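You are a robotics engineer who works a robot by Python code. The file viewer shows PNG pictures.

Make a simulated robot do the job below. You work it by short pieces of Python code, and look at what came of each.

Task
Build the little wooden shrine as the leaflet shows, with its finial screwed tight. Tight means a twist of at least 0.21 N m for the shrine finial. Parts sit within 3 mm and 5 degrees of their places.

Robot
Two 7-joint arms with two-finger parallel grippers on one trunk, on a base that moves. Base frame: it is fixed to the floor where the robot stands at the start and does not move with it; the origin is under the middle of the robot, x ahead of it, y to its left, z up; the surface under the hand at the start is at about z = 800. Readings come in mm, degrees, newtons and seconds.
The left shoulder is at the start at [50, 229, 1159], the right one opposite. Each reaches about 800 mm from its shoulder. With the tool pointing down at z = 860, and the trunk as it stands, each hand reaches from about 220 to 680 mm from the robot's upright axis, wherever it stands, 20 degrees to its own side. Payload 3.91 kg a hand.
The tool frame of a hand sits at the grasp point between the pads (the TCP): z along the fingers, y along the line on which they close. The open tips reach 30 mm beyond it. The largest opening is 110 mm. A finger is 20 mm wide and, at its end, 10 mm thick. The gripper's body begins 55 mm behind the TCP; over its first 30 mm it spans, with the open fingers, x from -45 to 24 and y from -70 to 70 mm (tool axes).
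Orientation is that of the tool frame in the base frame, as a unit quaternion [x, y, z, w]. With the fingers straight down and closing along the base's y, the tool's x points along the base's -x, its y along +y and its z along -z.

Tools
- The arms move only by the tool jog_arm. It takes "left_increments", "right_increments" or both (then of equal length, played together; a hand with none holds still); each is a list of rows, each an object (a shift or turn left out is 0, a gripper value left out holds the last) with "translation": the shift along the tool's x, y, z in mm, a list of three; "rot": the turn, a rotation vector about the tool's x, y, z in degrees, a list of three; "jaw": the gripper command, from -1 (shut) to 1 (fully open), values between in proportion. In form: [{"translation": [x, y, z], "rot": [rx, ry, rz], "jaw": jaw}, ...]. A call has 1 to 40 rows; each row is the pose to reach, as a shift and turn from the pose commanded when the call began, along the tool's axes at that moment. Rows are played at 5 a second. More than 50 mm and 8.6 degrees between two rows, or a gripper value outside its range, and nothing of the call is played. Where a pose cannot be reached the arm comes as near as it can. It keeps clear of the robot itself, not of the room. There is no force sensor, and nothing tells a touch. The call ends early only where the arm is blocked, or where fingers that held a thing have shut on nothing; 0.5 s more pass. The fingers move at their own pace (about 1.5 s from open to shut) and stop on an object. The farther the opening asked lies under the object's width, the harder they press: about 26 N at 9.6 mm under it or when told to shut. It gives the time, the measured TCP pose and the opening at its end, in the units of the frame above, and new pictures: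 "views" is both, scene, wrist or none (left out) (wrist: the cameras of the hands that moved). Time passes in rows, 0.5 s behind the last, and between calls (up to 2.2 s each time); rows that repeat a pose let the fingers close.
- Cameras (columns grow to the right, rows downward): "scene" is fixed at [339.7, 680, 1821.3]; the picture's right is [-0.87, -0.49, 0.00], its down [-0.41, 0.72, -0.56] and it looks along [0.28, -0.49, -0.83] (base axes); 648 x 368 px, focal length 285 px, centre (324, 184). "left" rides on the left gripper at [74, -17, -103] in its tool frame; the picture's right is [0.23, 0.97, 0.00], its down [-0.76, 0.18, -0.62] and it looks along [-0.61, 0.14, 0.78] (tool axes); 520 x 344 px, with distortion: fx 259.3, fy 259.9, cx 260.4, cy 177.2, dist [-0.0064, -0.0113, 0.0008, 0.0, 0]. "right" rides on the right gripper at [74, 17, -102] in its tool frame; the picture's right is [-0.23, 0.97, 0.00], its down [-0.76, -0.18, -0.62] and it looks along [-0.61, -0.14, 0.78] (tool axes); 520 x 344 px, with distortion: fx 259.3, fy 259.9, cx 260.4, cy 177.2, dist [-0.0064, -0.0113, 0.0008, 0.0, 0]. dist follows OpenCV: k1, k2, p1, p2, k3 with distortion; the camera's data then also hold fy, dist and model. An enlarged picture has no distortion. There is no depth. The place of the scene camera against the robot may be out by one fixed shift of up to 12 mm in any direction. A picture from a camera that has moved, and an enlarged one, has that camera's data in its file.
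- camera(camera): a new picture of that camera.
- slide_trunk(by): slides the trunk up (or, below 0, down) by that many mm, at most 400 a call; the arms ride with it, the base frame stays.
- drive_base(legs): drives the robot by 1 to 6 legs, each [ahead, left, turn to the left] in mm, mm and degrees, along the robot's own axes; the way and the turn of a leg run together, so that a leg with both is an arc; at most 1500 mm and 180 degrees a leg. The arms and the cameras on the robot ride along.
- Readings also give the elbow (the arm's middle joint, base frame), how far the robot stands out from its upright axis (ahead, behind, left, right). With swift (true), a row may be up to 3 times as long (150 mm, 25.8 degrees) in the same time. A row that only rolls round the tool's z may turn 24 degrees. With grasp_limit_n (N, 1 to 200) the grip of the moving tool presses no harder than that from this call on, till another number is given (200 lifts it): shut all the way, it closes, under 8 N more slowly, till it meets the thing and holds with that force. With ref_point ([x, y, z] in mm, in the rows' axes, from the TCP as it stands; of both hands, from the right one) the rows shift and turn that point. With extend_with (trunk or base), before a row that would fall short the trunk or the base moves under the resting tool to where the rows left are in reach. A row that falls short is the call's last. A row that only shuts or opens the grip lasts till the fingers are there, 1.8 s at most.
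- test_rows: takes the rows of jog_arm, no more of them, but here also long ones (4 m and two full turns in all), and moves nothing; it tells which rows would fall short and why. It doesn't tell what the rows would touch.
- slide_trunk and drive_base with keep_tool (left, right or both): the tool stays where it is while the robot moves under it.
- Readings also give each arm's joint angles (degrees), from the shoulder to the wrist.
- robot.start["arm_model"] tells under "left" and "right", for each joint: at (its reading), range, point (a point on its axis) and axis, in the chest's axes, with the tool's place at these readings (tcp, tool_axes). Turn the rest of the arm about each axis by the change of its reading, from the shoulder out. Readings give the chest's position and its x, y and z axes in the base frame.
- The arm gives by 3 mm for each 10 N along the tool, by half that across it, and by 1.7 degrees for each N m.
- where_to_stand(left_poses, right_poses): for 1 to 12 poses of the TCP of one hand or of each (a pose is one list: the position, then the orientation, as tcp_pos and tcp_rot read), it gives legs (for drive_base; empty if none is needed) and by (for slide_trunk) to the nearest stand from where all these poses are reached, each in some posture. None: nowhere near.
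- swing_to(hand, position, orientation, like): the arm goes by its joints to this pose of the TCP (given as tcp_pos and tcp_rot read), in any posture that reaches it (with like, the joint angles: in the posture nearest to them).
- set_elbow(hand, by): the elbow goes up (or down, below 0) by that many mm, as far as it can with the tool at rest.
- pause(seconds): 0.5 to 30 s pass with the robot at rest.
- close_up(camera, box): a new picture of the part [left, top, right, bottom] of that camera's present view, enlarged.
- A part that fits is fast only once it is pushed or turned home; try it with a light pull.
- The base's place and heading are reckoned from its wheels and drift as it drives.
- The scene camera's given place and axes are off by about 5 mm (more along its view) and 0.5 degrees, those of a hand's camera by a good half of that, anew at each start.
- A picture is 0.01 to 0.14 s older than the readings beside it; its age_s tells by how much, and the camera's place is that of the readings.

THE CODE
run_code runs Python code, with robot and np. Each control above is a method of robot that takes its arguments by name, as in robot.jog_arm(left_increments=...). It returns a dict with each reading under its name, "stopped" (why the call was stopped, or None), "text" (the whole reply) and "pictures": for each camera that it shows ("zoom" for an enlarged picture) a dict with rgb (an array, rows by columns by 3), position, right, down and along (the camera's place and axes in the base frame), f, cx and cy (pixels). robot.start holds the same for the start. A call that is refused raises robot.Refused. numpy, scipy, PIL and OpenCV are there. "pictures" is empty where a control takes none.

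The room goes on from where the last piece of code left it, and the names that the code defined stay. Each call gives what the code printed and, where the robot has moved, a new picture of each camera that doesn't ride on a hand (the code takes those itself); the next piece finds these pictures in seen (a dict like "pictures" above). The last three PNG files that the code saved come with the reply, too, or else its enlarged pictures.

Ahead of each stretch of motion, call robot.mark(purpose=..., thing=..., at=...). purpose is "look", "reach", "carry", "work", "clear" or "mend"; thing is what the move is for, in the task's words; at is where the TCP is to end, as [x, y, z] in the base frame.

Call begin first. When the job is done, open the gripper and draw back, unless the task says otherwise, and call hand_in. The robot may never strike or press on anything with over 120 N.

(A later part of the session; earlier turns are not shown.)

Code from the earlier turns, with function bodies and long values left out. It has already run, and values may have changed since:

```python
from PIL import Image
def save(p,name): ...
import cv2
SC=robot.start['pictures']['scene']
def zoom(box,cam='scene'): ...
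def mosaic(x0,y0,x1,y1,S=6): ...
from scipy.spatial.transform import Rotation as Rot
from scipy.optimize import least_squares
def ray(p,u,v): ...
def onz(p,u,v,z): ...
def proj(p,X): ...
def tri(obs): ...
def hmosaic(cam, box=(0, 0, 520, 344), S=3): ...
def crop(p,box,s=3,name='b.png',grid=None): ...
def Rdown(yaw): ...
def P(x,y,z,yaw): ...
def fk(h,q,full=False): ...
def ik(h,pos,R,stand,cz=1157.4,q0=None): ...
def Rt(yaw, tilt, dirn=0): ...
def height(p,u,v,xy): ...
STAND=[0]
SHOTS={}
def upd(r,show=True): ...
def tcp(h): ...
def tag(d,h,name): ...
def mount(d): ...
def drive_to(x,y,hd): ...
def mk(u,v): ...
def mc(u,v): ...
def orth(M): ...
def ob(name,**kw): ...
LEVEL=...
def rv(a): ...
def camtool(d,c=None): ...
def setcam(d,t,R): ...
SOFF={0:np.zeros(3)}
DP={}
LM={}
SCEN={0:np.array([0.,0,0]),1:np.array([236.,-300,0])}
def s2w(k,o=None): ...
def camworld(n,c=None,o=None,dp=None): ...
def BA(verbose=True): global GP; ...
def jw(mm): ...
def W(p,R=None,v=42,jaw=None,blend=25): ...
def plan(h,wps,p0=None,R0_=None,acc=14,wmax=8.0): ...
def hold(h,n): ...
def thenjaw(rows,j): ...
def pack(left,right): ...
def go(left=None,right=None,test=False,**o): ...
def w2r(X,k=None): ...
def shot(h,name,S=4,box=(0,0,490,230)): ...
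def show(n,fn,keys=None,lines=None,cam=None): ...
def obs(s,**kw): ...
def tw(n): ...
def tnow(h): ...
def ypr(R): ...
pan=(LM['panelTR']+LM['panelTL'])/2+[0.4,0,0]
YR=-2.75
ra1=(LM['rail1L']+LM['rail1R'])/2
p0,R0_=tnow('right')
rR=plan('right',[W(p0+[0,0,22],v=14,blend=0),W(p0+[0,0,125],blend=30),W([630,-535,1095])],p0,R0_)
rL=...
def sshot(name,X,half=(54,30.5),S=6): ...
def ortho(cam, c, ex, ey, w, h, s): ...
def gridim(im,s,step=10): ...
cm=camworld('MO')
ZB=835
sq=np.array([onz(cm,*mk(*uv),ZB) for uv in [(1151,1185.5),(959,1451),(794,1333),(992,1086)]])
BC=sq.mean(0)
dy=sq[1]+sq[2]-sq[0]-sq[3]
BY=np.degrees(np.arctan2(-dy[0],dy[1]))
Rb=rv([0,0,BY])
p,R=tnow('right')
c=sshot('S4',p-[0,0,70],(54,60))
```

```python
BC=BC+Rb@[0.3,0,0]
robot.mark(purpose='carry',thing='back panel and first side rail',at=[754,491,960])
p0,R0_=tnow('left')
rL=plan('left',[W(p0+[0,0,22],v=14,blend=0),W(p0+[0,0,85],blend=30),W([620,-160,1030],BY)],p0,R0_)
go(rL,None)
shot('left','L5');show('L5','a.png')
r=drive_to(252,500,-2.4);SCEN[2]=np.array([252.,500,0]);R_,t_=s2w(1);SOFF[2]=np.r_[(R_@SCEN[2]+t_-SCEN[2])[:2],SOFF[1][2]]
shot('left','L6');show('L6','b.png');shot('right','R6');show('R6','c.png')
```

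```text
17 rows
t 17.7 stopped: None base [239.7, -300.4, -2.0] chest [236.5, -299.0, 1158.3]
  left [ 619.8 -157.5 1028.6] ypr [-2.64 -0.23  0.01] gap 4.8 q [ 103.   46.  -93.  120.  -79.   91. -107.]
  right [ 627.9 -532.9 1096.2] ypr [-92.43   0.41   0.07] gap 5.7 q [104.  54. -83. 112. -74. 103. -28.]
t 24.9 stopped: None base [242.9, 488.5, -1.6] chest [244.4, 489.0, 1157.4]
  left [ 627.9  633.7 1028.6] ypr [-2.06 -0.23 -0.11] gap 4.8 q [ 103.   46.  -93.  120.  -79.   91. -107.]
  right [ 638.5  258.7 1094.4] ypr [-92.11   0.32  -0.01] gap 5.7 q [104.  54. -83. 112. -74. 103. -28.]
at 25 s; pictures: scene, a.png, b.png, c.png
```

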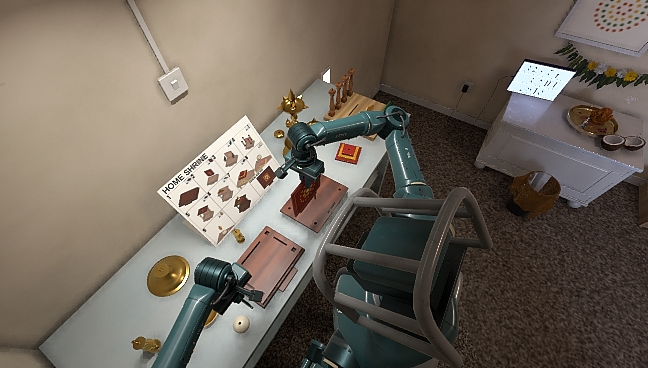

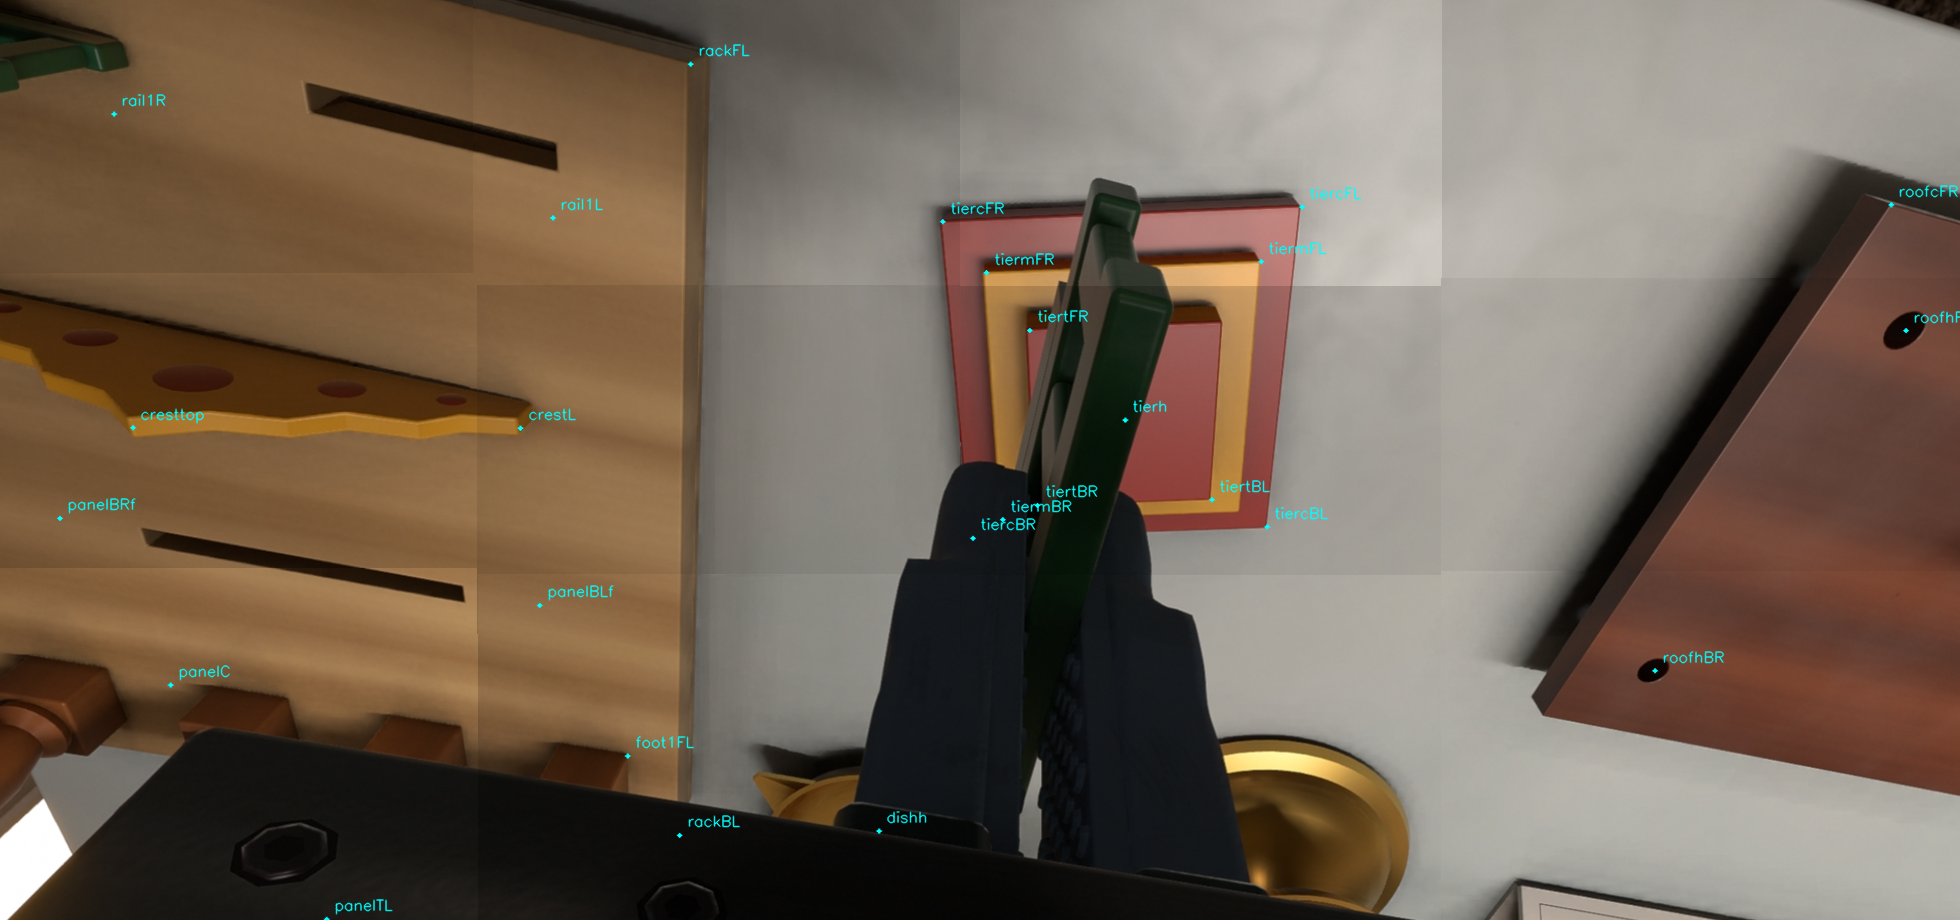

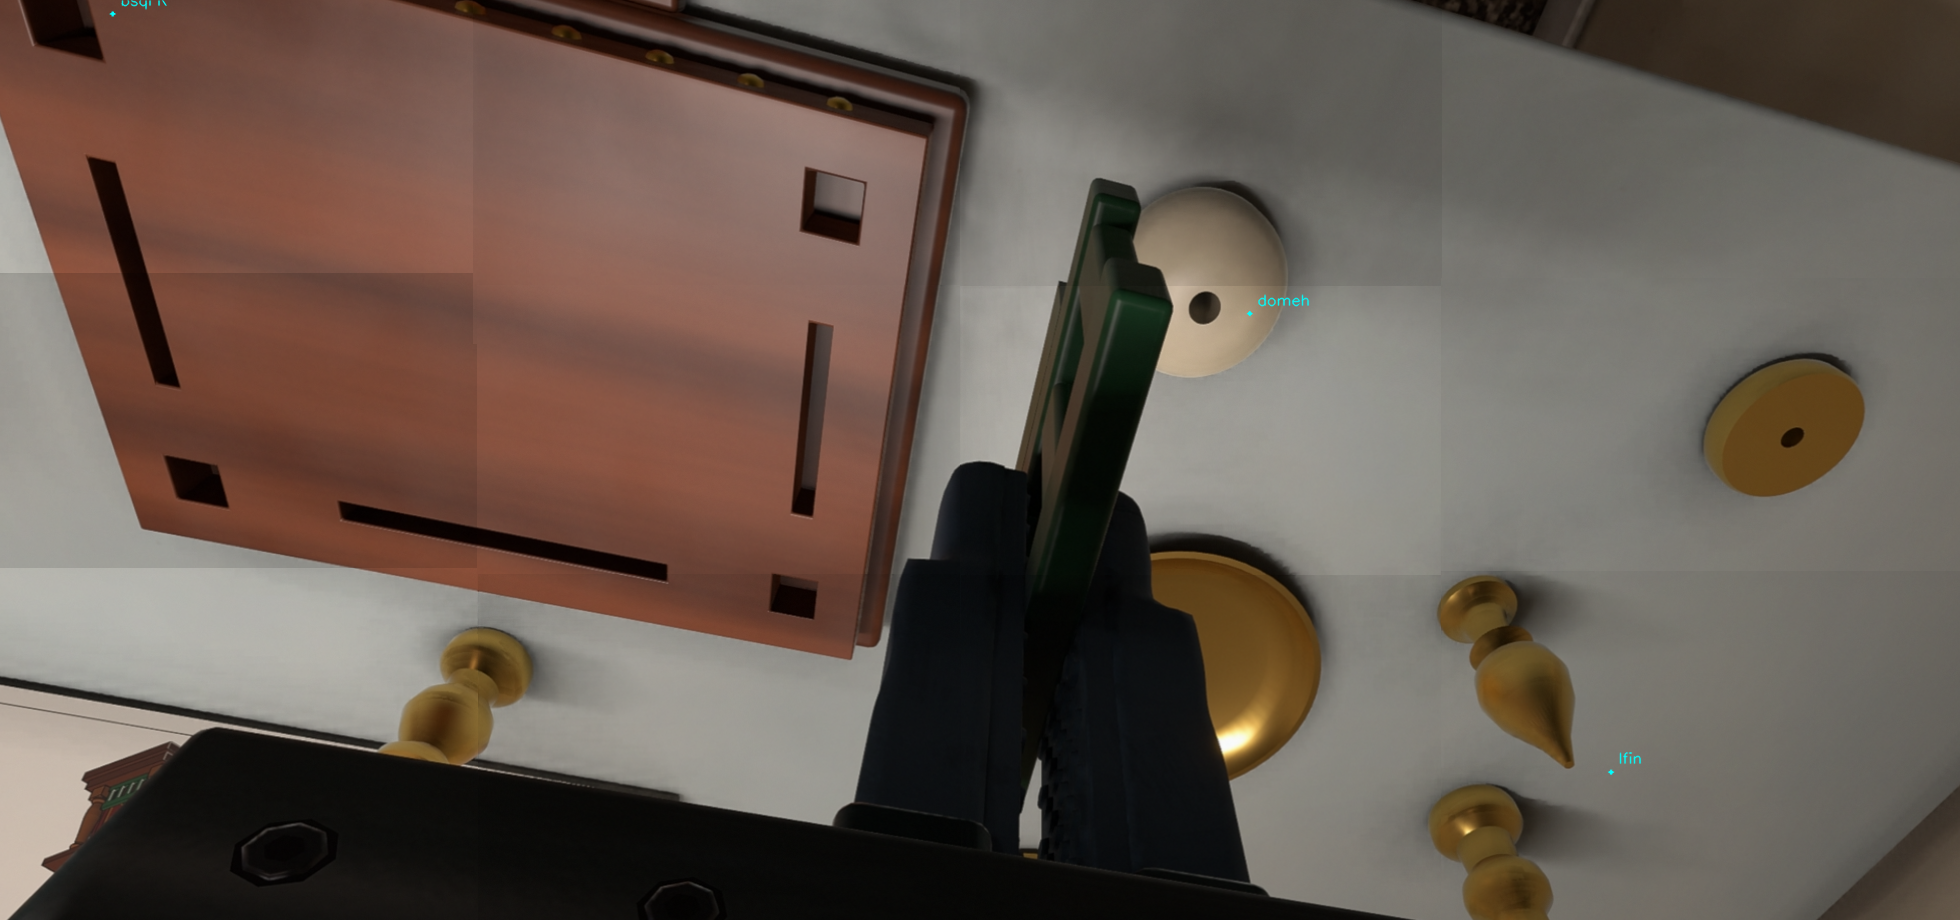

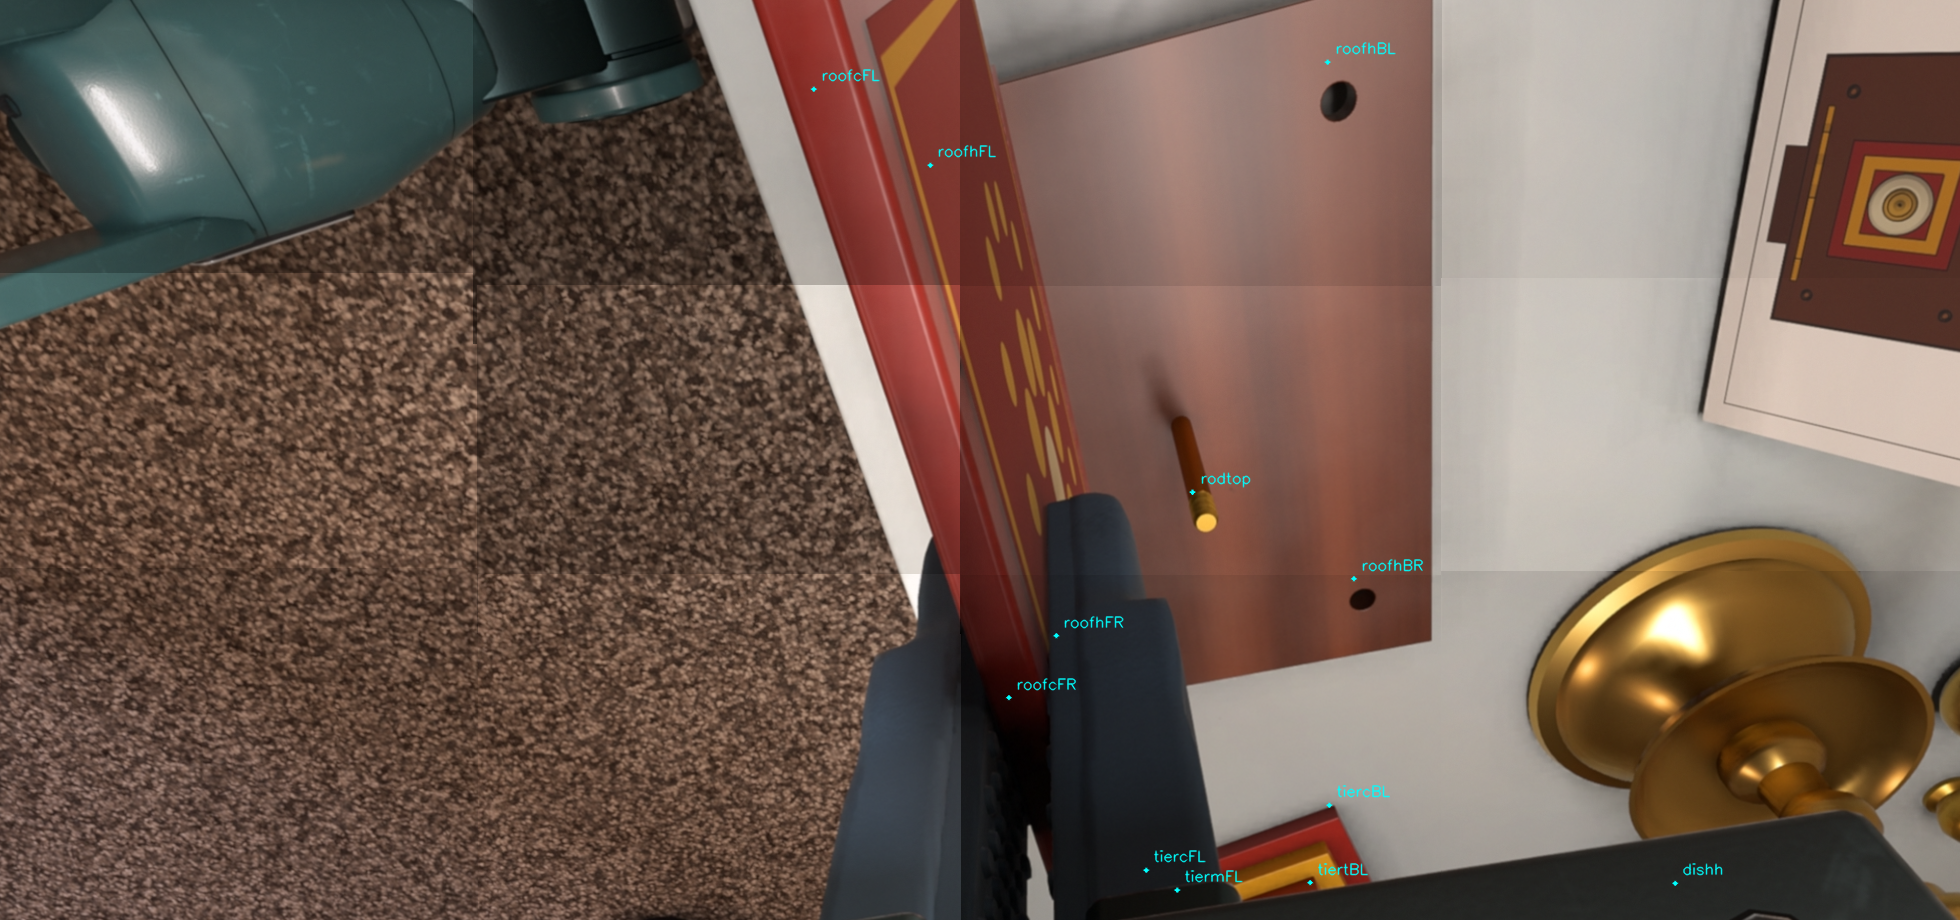

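```python
import time
BC0=BC-Rb@[0.3,0,0]
def o2m(u,v): return tuple(proj(cm,BC0-(u-810)/6*Rb[:,1]-(v-660)/6*Rb[:,0]))
obs('MO',bsqFL=o2m(258.5,1029.5),bsqBL=o2m(258.5,286),bsqBR=o2m(1363,284.5),bsqFR=o2m(1363,1029.5),bcBR=o2m(1493,156),bcBL=o2m(128,156),bcFL=o2m(129,1158),bslR=o2m(1363,841),bslR2=o2m(1363,472),bslL=o2m(258,843))
obs('L6',bsqFL=(833,207),bsqBL=(793.5,597),bsqBR=(196.5,482),bcBR=(142,529),bcBL=(852,660),bcFL=(928,137),bslR=(101.5,159),bslR2=(168,385),bslL=(821,323.5),domeh=(1205,308),lfin=(1569,766))
obs('R6',roofhBL=(1339,101.5),roofhBR=(1363,599),rodtop=(1206,522.5),tiercBL=(1336,819),roofcBR=(1432,641))
obs('L5',rackFL=(688,63),tiercFR=(941,222),tiercFL=(1300,206),tiermFR=(984,272),tiermFL=(1259,261),tiertFR=(1028,330),tiertBL=(1211,499),tiercBL=(1266,527),roofhFR=(1904,330),roofhBR=(1653,670),roofcFR=(1890,205),roofcBR=(1544,716),cresttop=(131,428),crestL=(518,427),foot1FL=(628,754))
LEVEL[0].append('roofcBR');LEVEL.append(['bsqFL','bsqBL','bsqBR','bsqFR','bcBR','bcBL','bcFL','bslR','bslR2','bslL'])
t=time.time();BA();print(time.time()-t)
sq=np.array([LM[k] for k in('bsqFR','bsqFL','bsqBL','bsqBR')]);print(sq,np.linalg.norm(sq-np.roll(sq,1,0),axis=1))
BC=sq.mean(0);dy=sq[1]+sq[2]-sq[0]-sq[3];BY=np.degrees(np.arctan2(-dy[0],dy[1]));print(BC,BY,LM['tableFR'],LM['rackFL'],LM['domeh'],LM['rodtop'],LM['roofhBL'])
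crop(SHOTS['R4'],(940,0,1100,160),6,'a.png');crop(SHOTS['L6'],(1000,160,1200,360),5,'b.png')
```

```text
L0 rms 0.66 []
L1 rms 0.49 []
L2 rms 0.45 []
L5 rms 0.4 []
L6 rms 0.44 []
MO rms 0.48 []
R0 rms 0.61 []
R1 rms 0.73 []
R2 rms 0.73 []
R3 rms 0.54 []
R6 rms 0.37 []
fing R1 -1 1 [0.82 3.92]
fing L2 -1 1 [ 0.2  -4.94]
CAL {'left': array([-2.36,  1.62, -0.37,  0.03,  0.28,  0.09]), 'right': array([ 1.66,  0.47,  2.97, -0.16, -0.32,  0.04]), 'scene': array([-5.33,  5.03,  3.94, -0.04, -0.33,  0.11])} 
sd [0.34 0.19 0.62 0.06 0.09 0.07 0.34 0.21 0.62 0.06 0.09 0.08 2.43 2.21 2.49 0.1  0.11 0.09] 
GP [  9.62   1.    29.93  23.31  45.9   25.18 -64.21] 
SOFF {0: array([0., 0., 0.]), 1: array([ 0.61, -0.56, -0.26]), 2: array([ 2.6 , 11.11, -0.39])} 
DP {'L0': array([-0.01, -0.05, -0.31, -0.06,  0.07, -0.08]), 'L1': array([ 0.44,  0.02, -0.03,  0.02, -0.02,  0.09]), 'R0': array([ 0.02, -0.  , -0.05, -0.02,  0.  ,  0.08]), 'R1': array([ 0.27, -0.26,  0.19,  0.04,  0.01, -0.05]), 'L2': array([-0.07, -0.31,  0.07, -0.03, -0.  , -0.01]), 'R2': array([-0.43,  0.07,  0.13, -0.04, -0.02, -0.01]), 'L5': array([ 0.01,  0.14,  0.07,  0.01, -0.04,  0.  ]), 'L6': array([ 0.  ,  0.08,  0.18,  0.04, -0.01, -0.04]), 'R3': array([-0.2 ,  0.34, -0.29, -0.  ,  0.04, -0.02]), 'R6': array([ 0.01, -0.05, -0.01, -0.01,  0.  ,  0.02])}
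10.69359302520752
[[625.17 404.17 835.97]
 [633.9  587.69 835.99]
 [757.6  581.96 835.99]
 [749.36 398.29 836.  ]] [124.33 183.73 123.83 183.85]
[691.51 493.03 835.99] -2.6461894805223847 [ 508.02 -527.71  799.06] [ 598.91 -253.57  823.99] [642.76 692.51 829.51] [668.52 177.76 905.42] [734.71 266.85 831.49]
at 25 s; pictures: a.png, b.png
```

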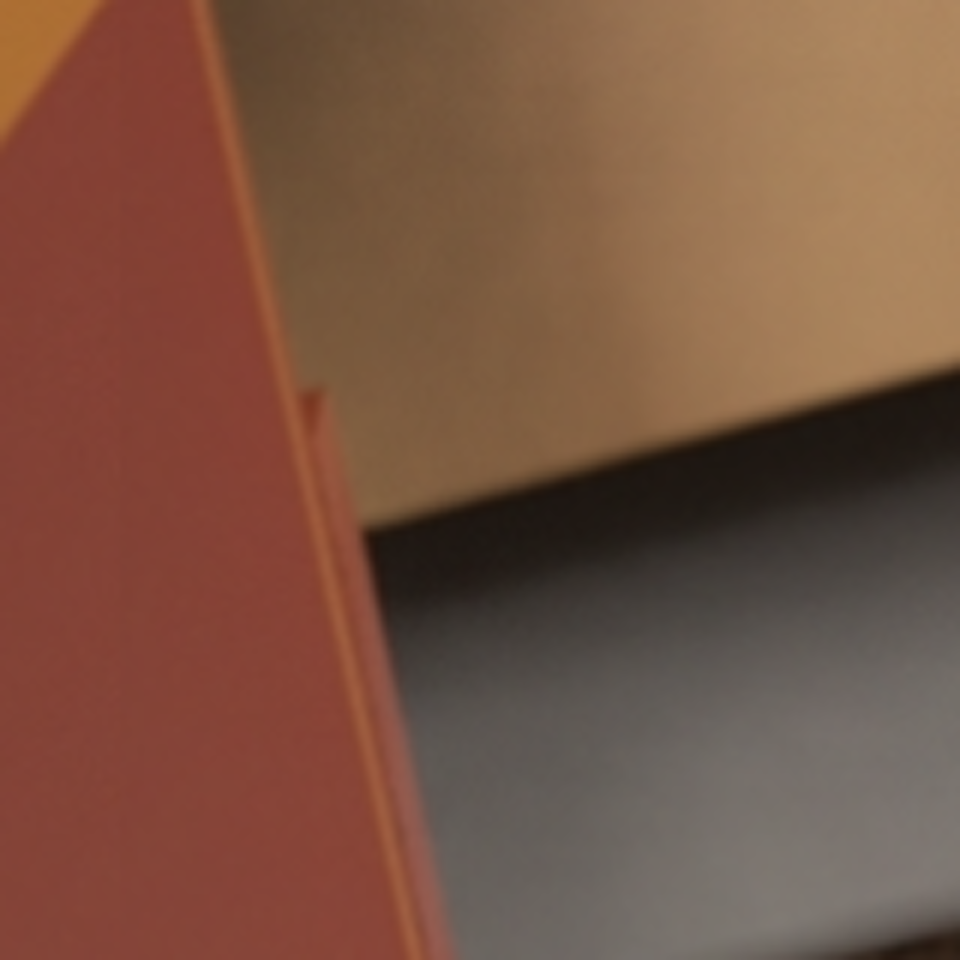

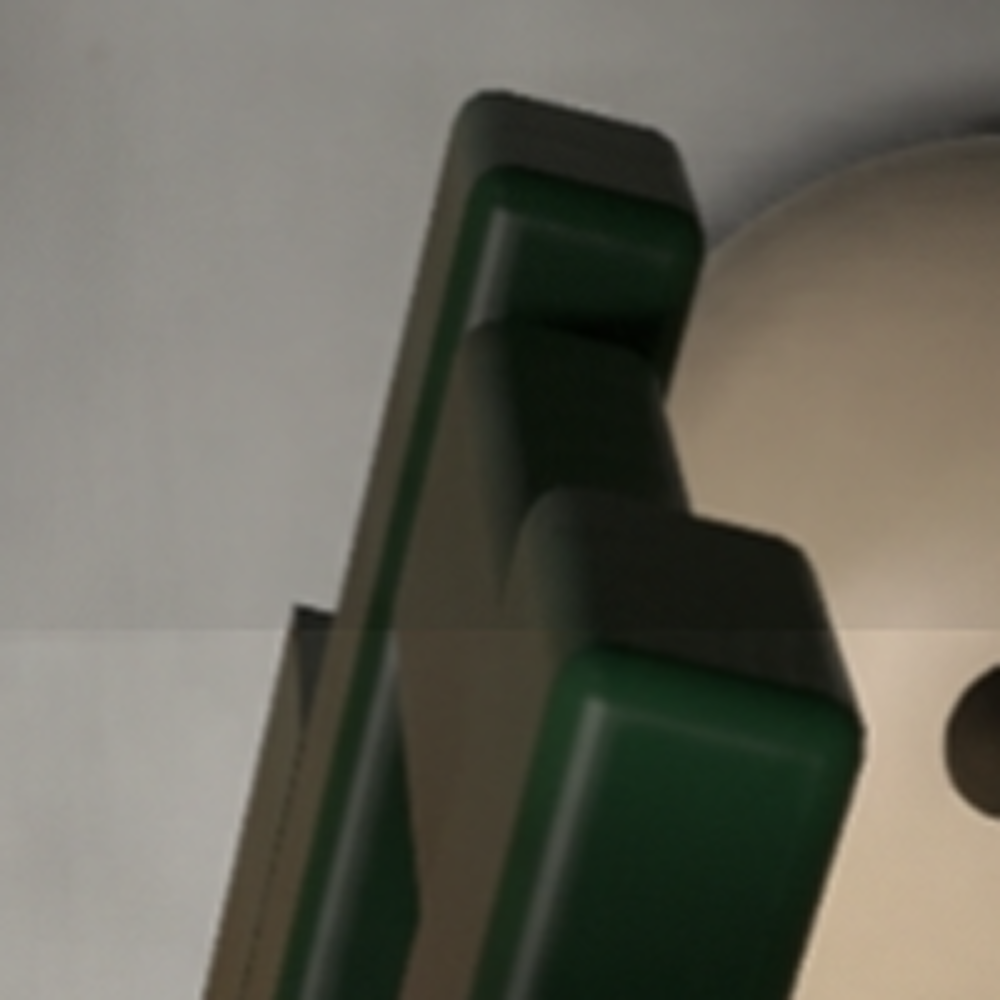

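```python
def ct(n): return setcam(SHOTS[n],*camtool(SHOTS[n]))
def onplane(p,u,v,ax,val):
    d=ray(p,u,v);return p['position']+d*(val-p['position'][ax])/d[ax]
ZR=LM['rackFL'][2]
p,R=tw('R3');zt=p[2]-ZR;print('panel seat z',zt,'centre in tool',R.inv().apply((LM['panelBLf']+LM['panelBRf'])/2-p),R.inv().apply(LM['panelC']-p))
for uv in [(993.6,64.4),(1015.8,159.5),(1091,490)]: print(onz(ct('R4'),*uv,zt+14))
sl=np.array([onz(camworld('L5'),*uv,ZR) for uv in [(305,82),(557,143),(558,171),(310,112)]]);print('rack slot',sl.mean(0),np.linalg.norm(sl-np.roll(sl,1,0),axis=1))
sl2=np.array([onz(camworld('L5'),*uv,ZR) for uv in [(141,528),(463,586),(465,602),(148,544)]]);print('rack slot2',sl2.mean(0),np.linalg.norm(sl2-np.roll(sl2,1,0),axis=1),R.inv().apply(sl2.mean(0)-p))
p,R=tw('L4');zl=p[2]-ZR;print('rail seat z',zl,R.inv().apply(sl.mean(0)-p))
for uv in [(1060.4,304.6),(1048.2,354.6)]: print('seat',onz(ct('L6'),*uv,zl))
for L in (10,12,14):
    print(L,[onz(ct('L6'),*uv,zl+L) for uv in [(1058.4,280.4),(1040.2,359.5),(1015.5,468)]])
```

```text
panel seat z 125.42264708166863 centre in tool [ -0.47  -1.86 125.35] [-0.33 -2.87 55.65]
[ 49.46   2.9  139.42]
[ 32.11   3.05 139.42]
[-45.11   3.22 139.42]
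rack slot [ 625.4  -319.49  823.99] [ 6.93 62.    6.9  61.99]
rack slot2 [ 771.58 -386.1   823.99] [  6.1  101.8    6.72 101.27] [ -0.19  -0.66 125.43]
rail seat z 40.81139712366257 [-1.47 -0.16 40.81]
seat [29.63 -3.23 40.81]
seat [22.66 -3.27 40.81]
10 [array([29.91, -3.44, 50.81]), array([18.28, -3.41, 50.81]), array([ 0.41, -3.32, 50.81])]
12 [array([29.37, -3.28, 52.81]), array([17.58, -3.25, 52.81]), array([-0.51, -3.16, 52.81])]
14 [array([28.82, -3.12, 54.81]), array([16.89, -3.09, 54.81]), array([-1.44, -2.99, 54.81])]
at 25 s; pictures: none, as the robot has not moved
```

```python
from scipy.ndimage import map_coordinates,gaussian_filter
def rect(cx,cy,hx,hy,z=0):
    c=np.array([[cx-hx,cy-hy,z],[cx+hx,cy-hy,z],[cx+hx,cy+hy,z],[cx-hx,cy+hy,z]],float);return [(c[i],c[(i+1)%4]) for i in range(4)]
def circ(cx,cy,r,z=0,n=20):
    a=np.linspace(0,2*np.pi,n+1);c=np.stack([cx+r*np.cos(a),cy+r*np.sin(a),0*a+z],1);return [(c[i],c[i+1]) for i in range(n)]
BM={'FR':rect(-62,-92,7.8,7.8),'FL':rect(-62,92,7.8,7.8),'BL':rect(62,92,7.8,7.8),'BR':rect(62,-92,7.8,7.8),'back':rect(62,0,3.75,50.8),'sL':rect(0,92,30.9,3.75),'sR':rect(0,-92,30.9,3.75),'top':rect(0,0,83.8,113.8)}
def samples(segs,step=1.5):
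    A=[];D=[];I=[]
    for i,(a,b) in enumerate(segs):
        L=np.linalg.norm(b-a);n=max(1,int(L/(step if L<70 else step*2)));t=(np.arange(n)+.5)/n
        if L>6: t=(0.8+t*(L-1.6))/L
        A.append(a+t[:,None]*(b-a));D.append(np.tile((b-a)/L,(n,1)));I+= [i]*n
    return np.vstack(A),np.vstack(D),np.array(I)
def boxmask(m,cam,lo,hi,R=np.eye(3),t=np.zeros(3)):
    g=np.array(np.meshgrid(*[np.linspace(a,b,5) for a,b in zip(lo,hi)])).reshape(3,-1).T@R.T+t
    g=g[(g-cam['position'])@cam['along']>8]
    if len(g)>2: cv2.fillConvexPoly(m,cv2.convexHull(np.clip(proj(cam,g),-2e4,2e4).astype(np.int32)),1)
def handmask(n,boxes=()):
    d=SHOTS[n];c=ct(n);m=np.zeros(d['rgb'].shape[:2],np.uint8);g=d['gap']/2
    for s in(1,-1):
        boxmask(m,c,[-10.5,s*g,5],[10.5,s*(g+12),31]);boxmask(m,c,[-11,s*g,-55],[11.5,s*(g+16),12]);boxmask(m,c,[-14,s*(g-1),-56],[15,s*(g+20),-38])
    boxmask(m,c,[-45,-56,-100],[25,56,-54.5])
    for lo,hi in boxes: boxmask(m,c,lo,hi)
    return m
def findedges(im,uv,nr,rad):
    s=np.arange(-rad-1,rad+1.01,.5);Q=uv[:,None,:]+s[None,:,None]*nr[:,None,:];tg=np.stack([-nr[:,1],nr[:,0]],1)
    V=0
    for o in(-2,0,2):
        Qo=Q+o*tg[:,None,:];V=V+np.stack([map_coordinates(im[...,k],[Qo[...,1],Qo[...,0]],order=1,mode='nearest') for k in range(3)],-1)/3
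    G=np.linalg.norm(V[:,4:]-V[:,:-4],axis=2);s=s[2:-2];j=(G*(1-.3*(s/rad)**2)).argmax(1);j=np.clip(j,1,len(s)-2);r=np.arange(len(j))
    a,b,c=G[r,j-1],G[r,j],G[r,j+1];off=np.clip(.5*(a-c)/np.minimum(a-2*b+c,-1e-6),-1,1)*.5
    return s[j]+off,b
def fitobj(cam,segs,t0,R0_,mask=None,sig=(6,6,.7,.12,.12,1),rads=(14,8,4,3),thr=8,piv=None):
    im=gaussian_filter(cam['rgb'].astype(np.float32),(.7,.7,0));A,D,I=samples(segs);x=np.zeros(6);H_,W_=im.shape[:2];t0=np.array(t0,float)
    pv=t0 if piv is None else np.array(piv,float)
    def pose(x): Q=rv(x[3:]);return pv+Q@(t0-pv)+x[:3],Q@R0_
    def pr(x,A): t,R=pose(x);return proj(cam,A@R.T+t)
    md=None if mask is None else cv2.dilate(mask,np.ones((9,9),np.uint8))
    for rad in rads:
        t,R=pose(x);uv=pr(x,A);tg=pr(x,A+.2*D)-uv;tg/=np.linalg.norm(tg,axis=1)[:,None];nr=np.stack([tg[:,1],-tg[:,0]],1)
        ok=(uv[:,0]>6)&(uv[:,0]<W_-7)&(uv[:,1]>6)&(uv[:,1]<H_-7)&((A@R.T+t-cam['position'])@cam['along']>20)
        if md is not None: ok[ok]=md[uv[ok,1].astype(int),uv[ok,0].astype(int)]==0
        k=np.where(ok)[0];o,g=findedges(im,uv[k],nr[k],rad);k=k[g>thr];o=o[g>thr];tgt=uv[k]+o[:,None]*nr[k]
        def f(x):
            e=((pr(x,A[k])-tgt)*nr[k]).sum(1);c=max(1,rad/3);return np.r_[np.sign(e)*c*np.sqrt(np.log1p((e/c)**2))/2.0,x/sig]
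        x=least_squares(f,x,x_scale=sig).x
    e=((pr(x,A[k])-tgt)*nr[k]).sum(1);t,R=pose(x)
    print(' fit n',len(k),'med|e|',np.median(np.abs(e)).round(2),'inl',(np.abs(e)<1.5).mean().round(2),'x',x)
    return dict(t=t,R=R,x=x,pts=tgt,e=e,I=I[k])
def draw(im,cam,segs,t=np.zeros(3),R=np.eye(3),col=(0,255,255),s=1,o=(0,0)):
    for a,b in segs:
        X=np.linspace(a,b,6)@R.T+t;X=X[(X-cam['position'])@cam['along']>10]
        if len(X)<2: continue
        q=np.clip(((proj(cam,X[[0,-1]])-o+.5)*s-.5)*16,-1e6,1e6).astype(int);cv2.line(im,tuple(map(int,q[0])),tuple(map(int,q[1])),col,1,cv2.LINE_AA,4)
def view(cam,items,fn,box=None,s=1):
    x0,y0,x1,y1=box or (0,0,cam['rgb'].shape[1],cam['rgb'].shape[0]);im=cv2.resize(cam['rgb'][y0:y1,x0:x1],None,fx=s,fy=s,interpolation=cv2.INTER_CUBIC)
    for it,col in zip(items,[(0,255,255),(255,255,0),(0,255,0),(255,0,255),(255,255,255)]*3): draw(im,cam,*it,col=col,s=s,o=(x0,y0))
    Image.fromarray(im).save(fn)
def locate(n,segs,t,R,mask=None,**k):
    # tool pose in the world, from a thing whose world pose is (t,R)
    p,Q=tw(n);F=fitobj(camworld(n),segs,t,R,mask,piv=np.r_[p[:2],t[2]],**k);C=R@F['R'].T
    p2=C@(p-F['t'])+t;Q2=Rot.from_matrix(C)*Q;d=SHOTS[n];Rs,ts=s2w(d['stand'])
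    DP[n]=np.r_[Rs.T@(p2-ts)-d['tp'],(Rot.from_matrix(Rs.T)*Q2*d['tR'].inv()).as_rotvec(degrees=True)]
    print(' tool',p2,ypr(Q2),'DP',DP[n]);return F
Rb=rv([0,0,BY]);ALLB=sum(BM.values(),[])
F=locate('L6',ALLB,BC,Rb,handmask('L6',[([-50,-4,-8],[50,4,55])]))
for i,k in enumerate(BM): print(k,[np.median(F['e'][F['I']==4*i+j]).round(1) if (F['I']==4*i+j).any() else None for j in range(4)])
def B(x,y,z=0): return BC+Rb@[x,y,z]
TEN_R=np.array([-0.5,0.08,139.4]);TEN_L=np.array([-0.8,-0.2,52.8])
Rg=Rdown(BY-90-0.15);tgt=B(62,0,6)-Rg.apply(TEN_R);print(tgt)
robot.mark(purpose='carry',thing='back panel',at=[float(x) for x in tgt-[0,0,20]])
go(None,plan('right',[W(tgt+[0,0,50],Rg,blend=25),W(tgt,v=20)],*tw('R6')))
shot('right','R7');PANB=[([-78,-4,-15],[78,4,126]),([-51,-4,120],[51,4,140])]
F=locate('R7',ALLB,BC,Rb,handmask('R7',PANB));view(camworld('R7'),[(ALLB,BC,Rb)],'a.png')
def inB(n,pt): p,R=tw(n);return Rb.T@(p+R.apply(pt)-BC)
print('tenon',inB('R7',TEN_R),inB('R7',[49.5,-0.1,139.4]),inB('R7',[-50.5,0.23,139.4]))
```

```text
fit n 611 med|e| 0.49 inl 0.77 x [ 0.39 -0.67 -0.98 -0.07  0.08  0.07]
 tool [ 630.75  642.77 1029.76] [-2.56 -0.32 -0.  ] DP [-0.66  0.53  1.16  0.11 -0.09 -0.11]
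FR [np.float64(-0.3), np.float64(-1.8), np.float64(-0.6), None]
FL [np.float64(-0.4), np.float64(-0.4), np.float64(1.3), np.float64(2.3)]
BL [np.float64(-1.1), np.float64(-0.8), np.float64(-0.6), np.float64(0.0)]
BR [np.float64(-0.5), np.float64(-0.7), np.float64(-1.2), np.float64(-0.9)]
back [np.float64(-0.7), np.float64(-0.4), np.float64(-0.3), np.float64(-1.6)]
sL [np.float64(-1.8), np.float64(-1.0), np.float64(-0.1), np.float64(1.4)]
sR [np.float64(-0.5), np.float64(-1.4), np.float64(-2.0), np.float64(-0.7)]
top [np.float64(0.1), np.float64(0.0), np.float64(-0.4), np.float64(-0.5)]
[753.39 490.67 981.39]
12 rows
t 27.7 stopped: None base [242.9, 488.3, -1.6] chest [243.4, 487.0, 1158.3]
  left [ 626.   633.1 1028.2] ypr [-2.06 -0.23  0.  ] gap 4.8 q [ 103.   46.  -93.  120.  -79.   91. -107.]
  right [750.3 482.9 983.5] ypr [-92.51   0.17   0.16] gap 5.7 q [ 93.   8. -92.  73. -87.  89. -25.]
 fit n 191 med|e| 0.36 inl 0.92 x [-1.73  1.51 -0.44 -0.01 -0.06  0.07]
 tool [754.65 489.08 983.94] [-92.98   0.17   0.1 ] DP [ 1.89 -1.52  0.44  0.01  0.06 -0.07]
tenon [63.58 -1.11  8.54] [63.68 48.89  8.69] [ 63.44 -51.11   8.4 ]
at 28 s; pictures: scene, a.png
```

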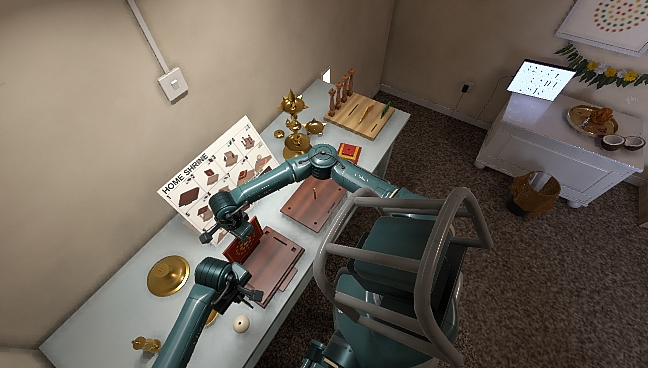

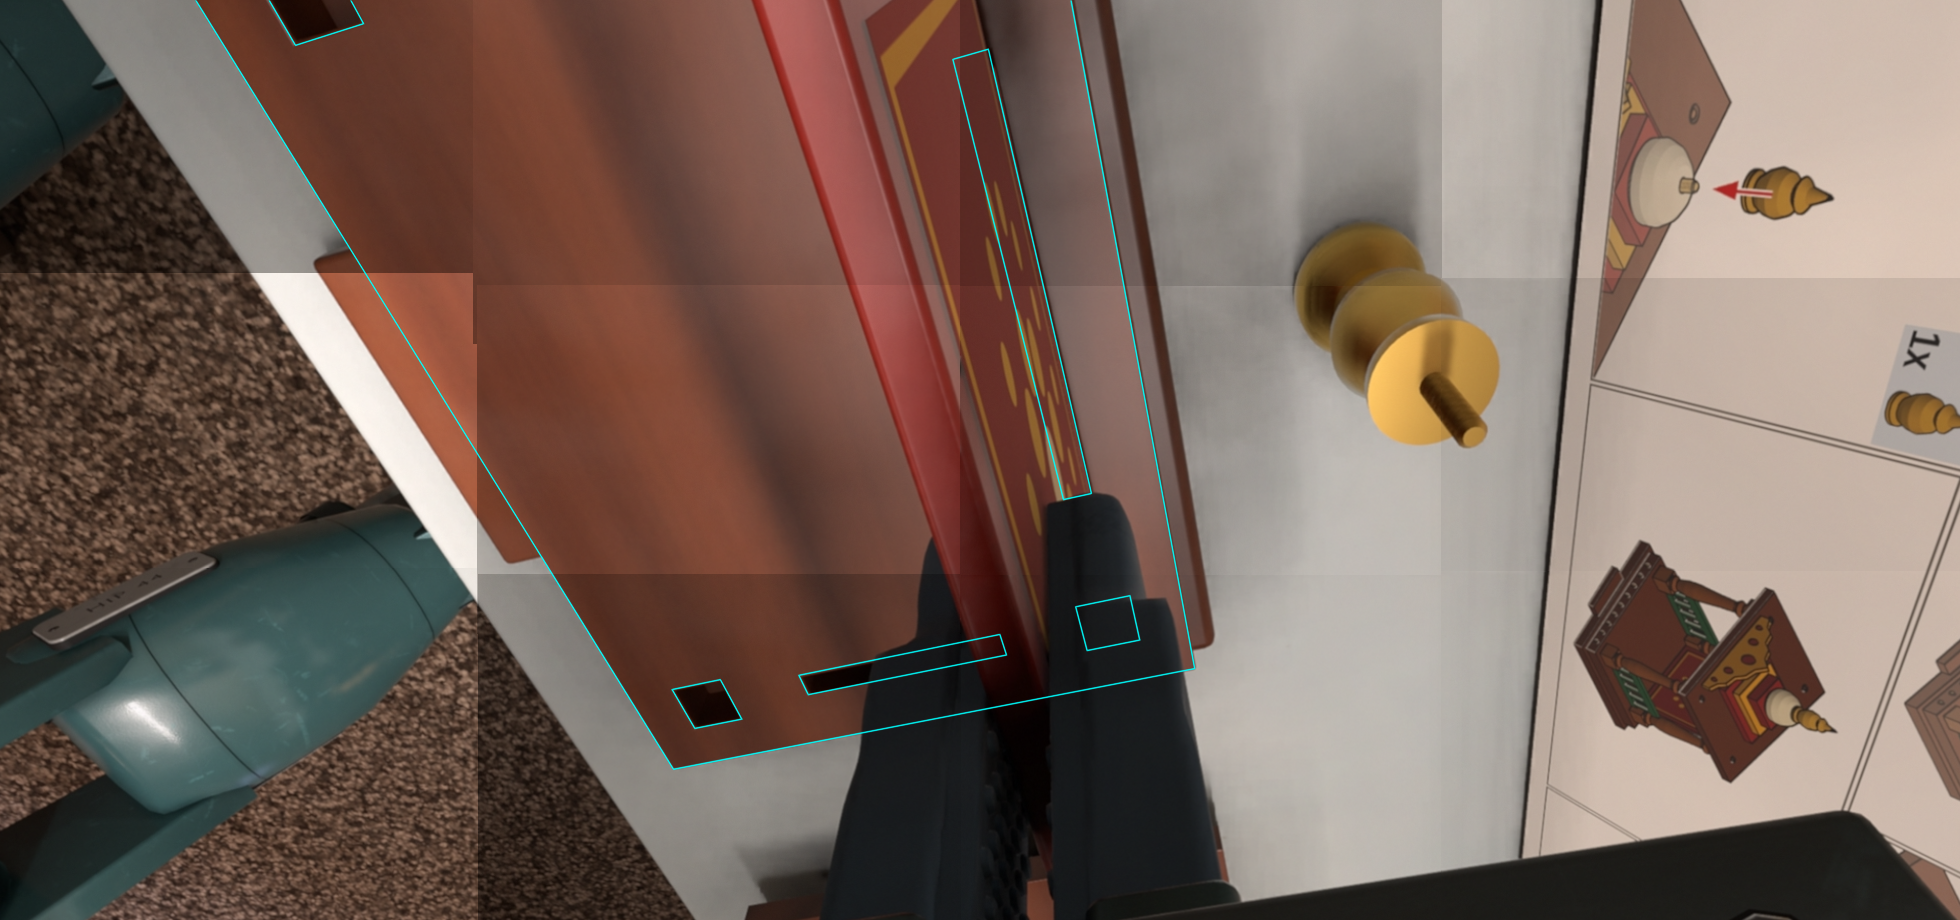

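```python
p,R=tw('R7');d=B(62,0,2.0)-(p+R.apply(TEN_R))
go(None,plan('right',[W(p+d,v=4)],p,R))
shot('right','R8');DP['R8']=DP['R7'].copy()
F=locate('R8',ALLB,BC,Rb,handmask('R8',PANB));view(camworld('R8'),[(ALLB,BC,Rb)],'a.png',(900,0,1250,300),4)
print('tenon',inB('R8',TEN_R),inB('R8',[49.5,-0.1,139.4]),inB('R8',[-50.5,0.23,139.4]))
c=sshot('S8',B(62,0,10));view(c,[],'b.png',s=3)
```

```text
2 rows
t 28.6 stopped: None base [242.9, 488.3, -1.6] chest [243.4, 487.0, 1158.3]
  left [ 626.   633.1 1028.2] ypr [-2.06 -0.23  0.  ] gap 4.8 q [ 103.   46.  -93.  120.  -79.   91. -107.]
  right [748.9 483.6 974.3] ypr [-92.51   0.17   0.16] gap 5.7 q [ 93.   9. -92.  73. -87.  89. -24.]
 fit n 200 med|e| 0.42 inl 0.89 x [ 0.23  0.19 -1.92  0.02 -0.16 -0.08]
 tool [753.41 489.65 976.66] [-92.9    0.14  -0.06] DP [ 2.05 -1.65  2.36 -0.02  0.22  0.01]
tenon [61.93 -0.67  1.27] [61.97 49.33  1.39] [ 61.86 -50.67   1.15]
at 29 s; pictures: scene, a.png, b.png
```

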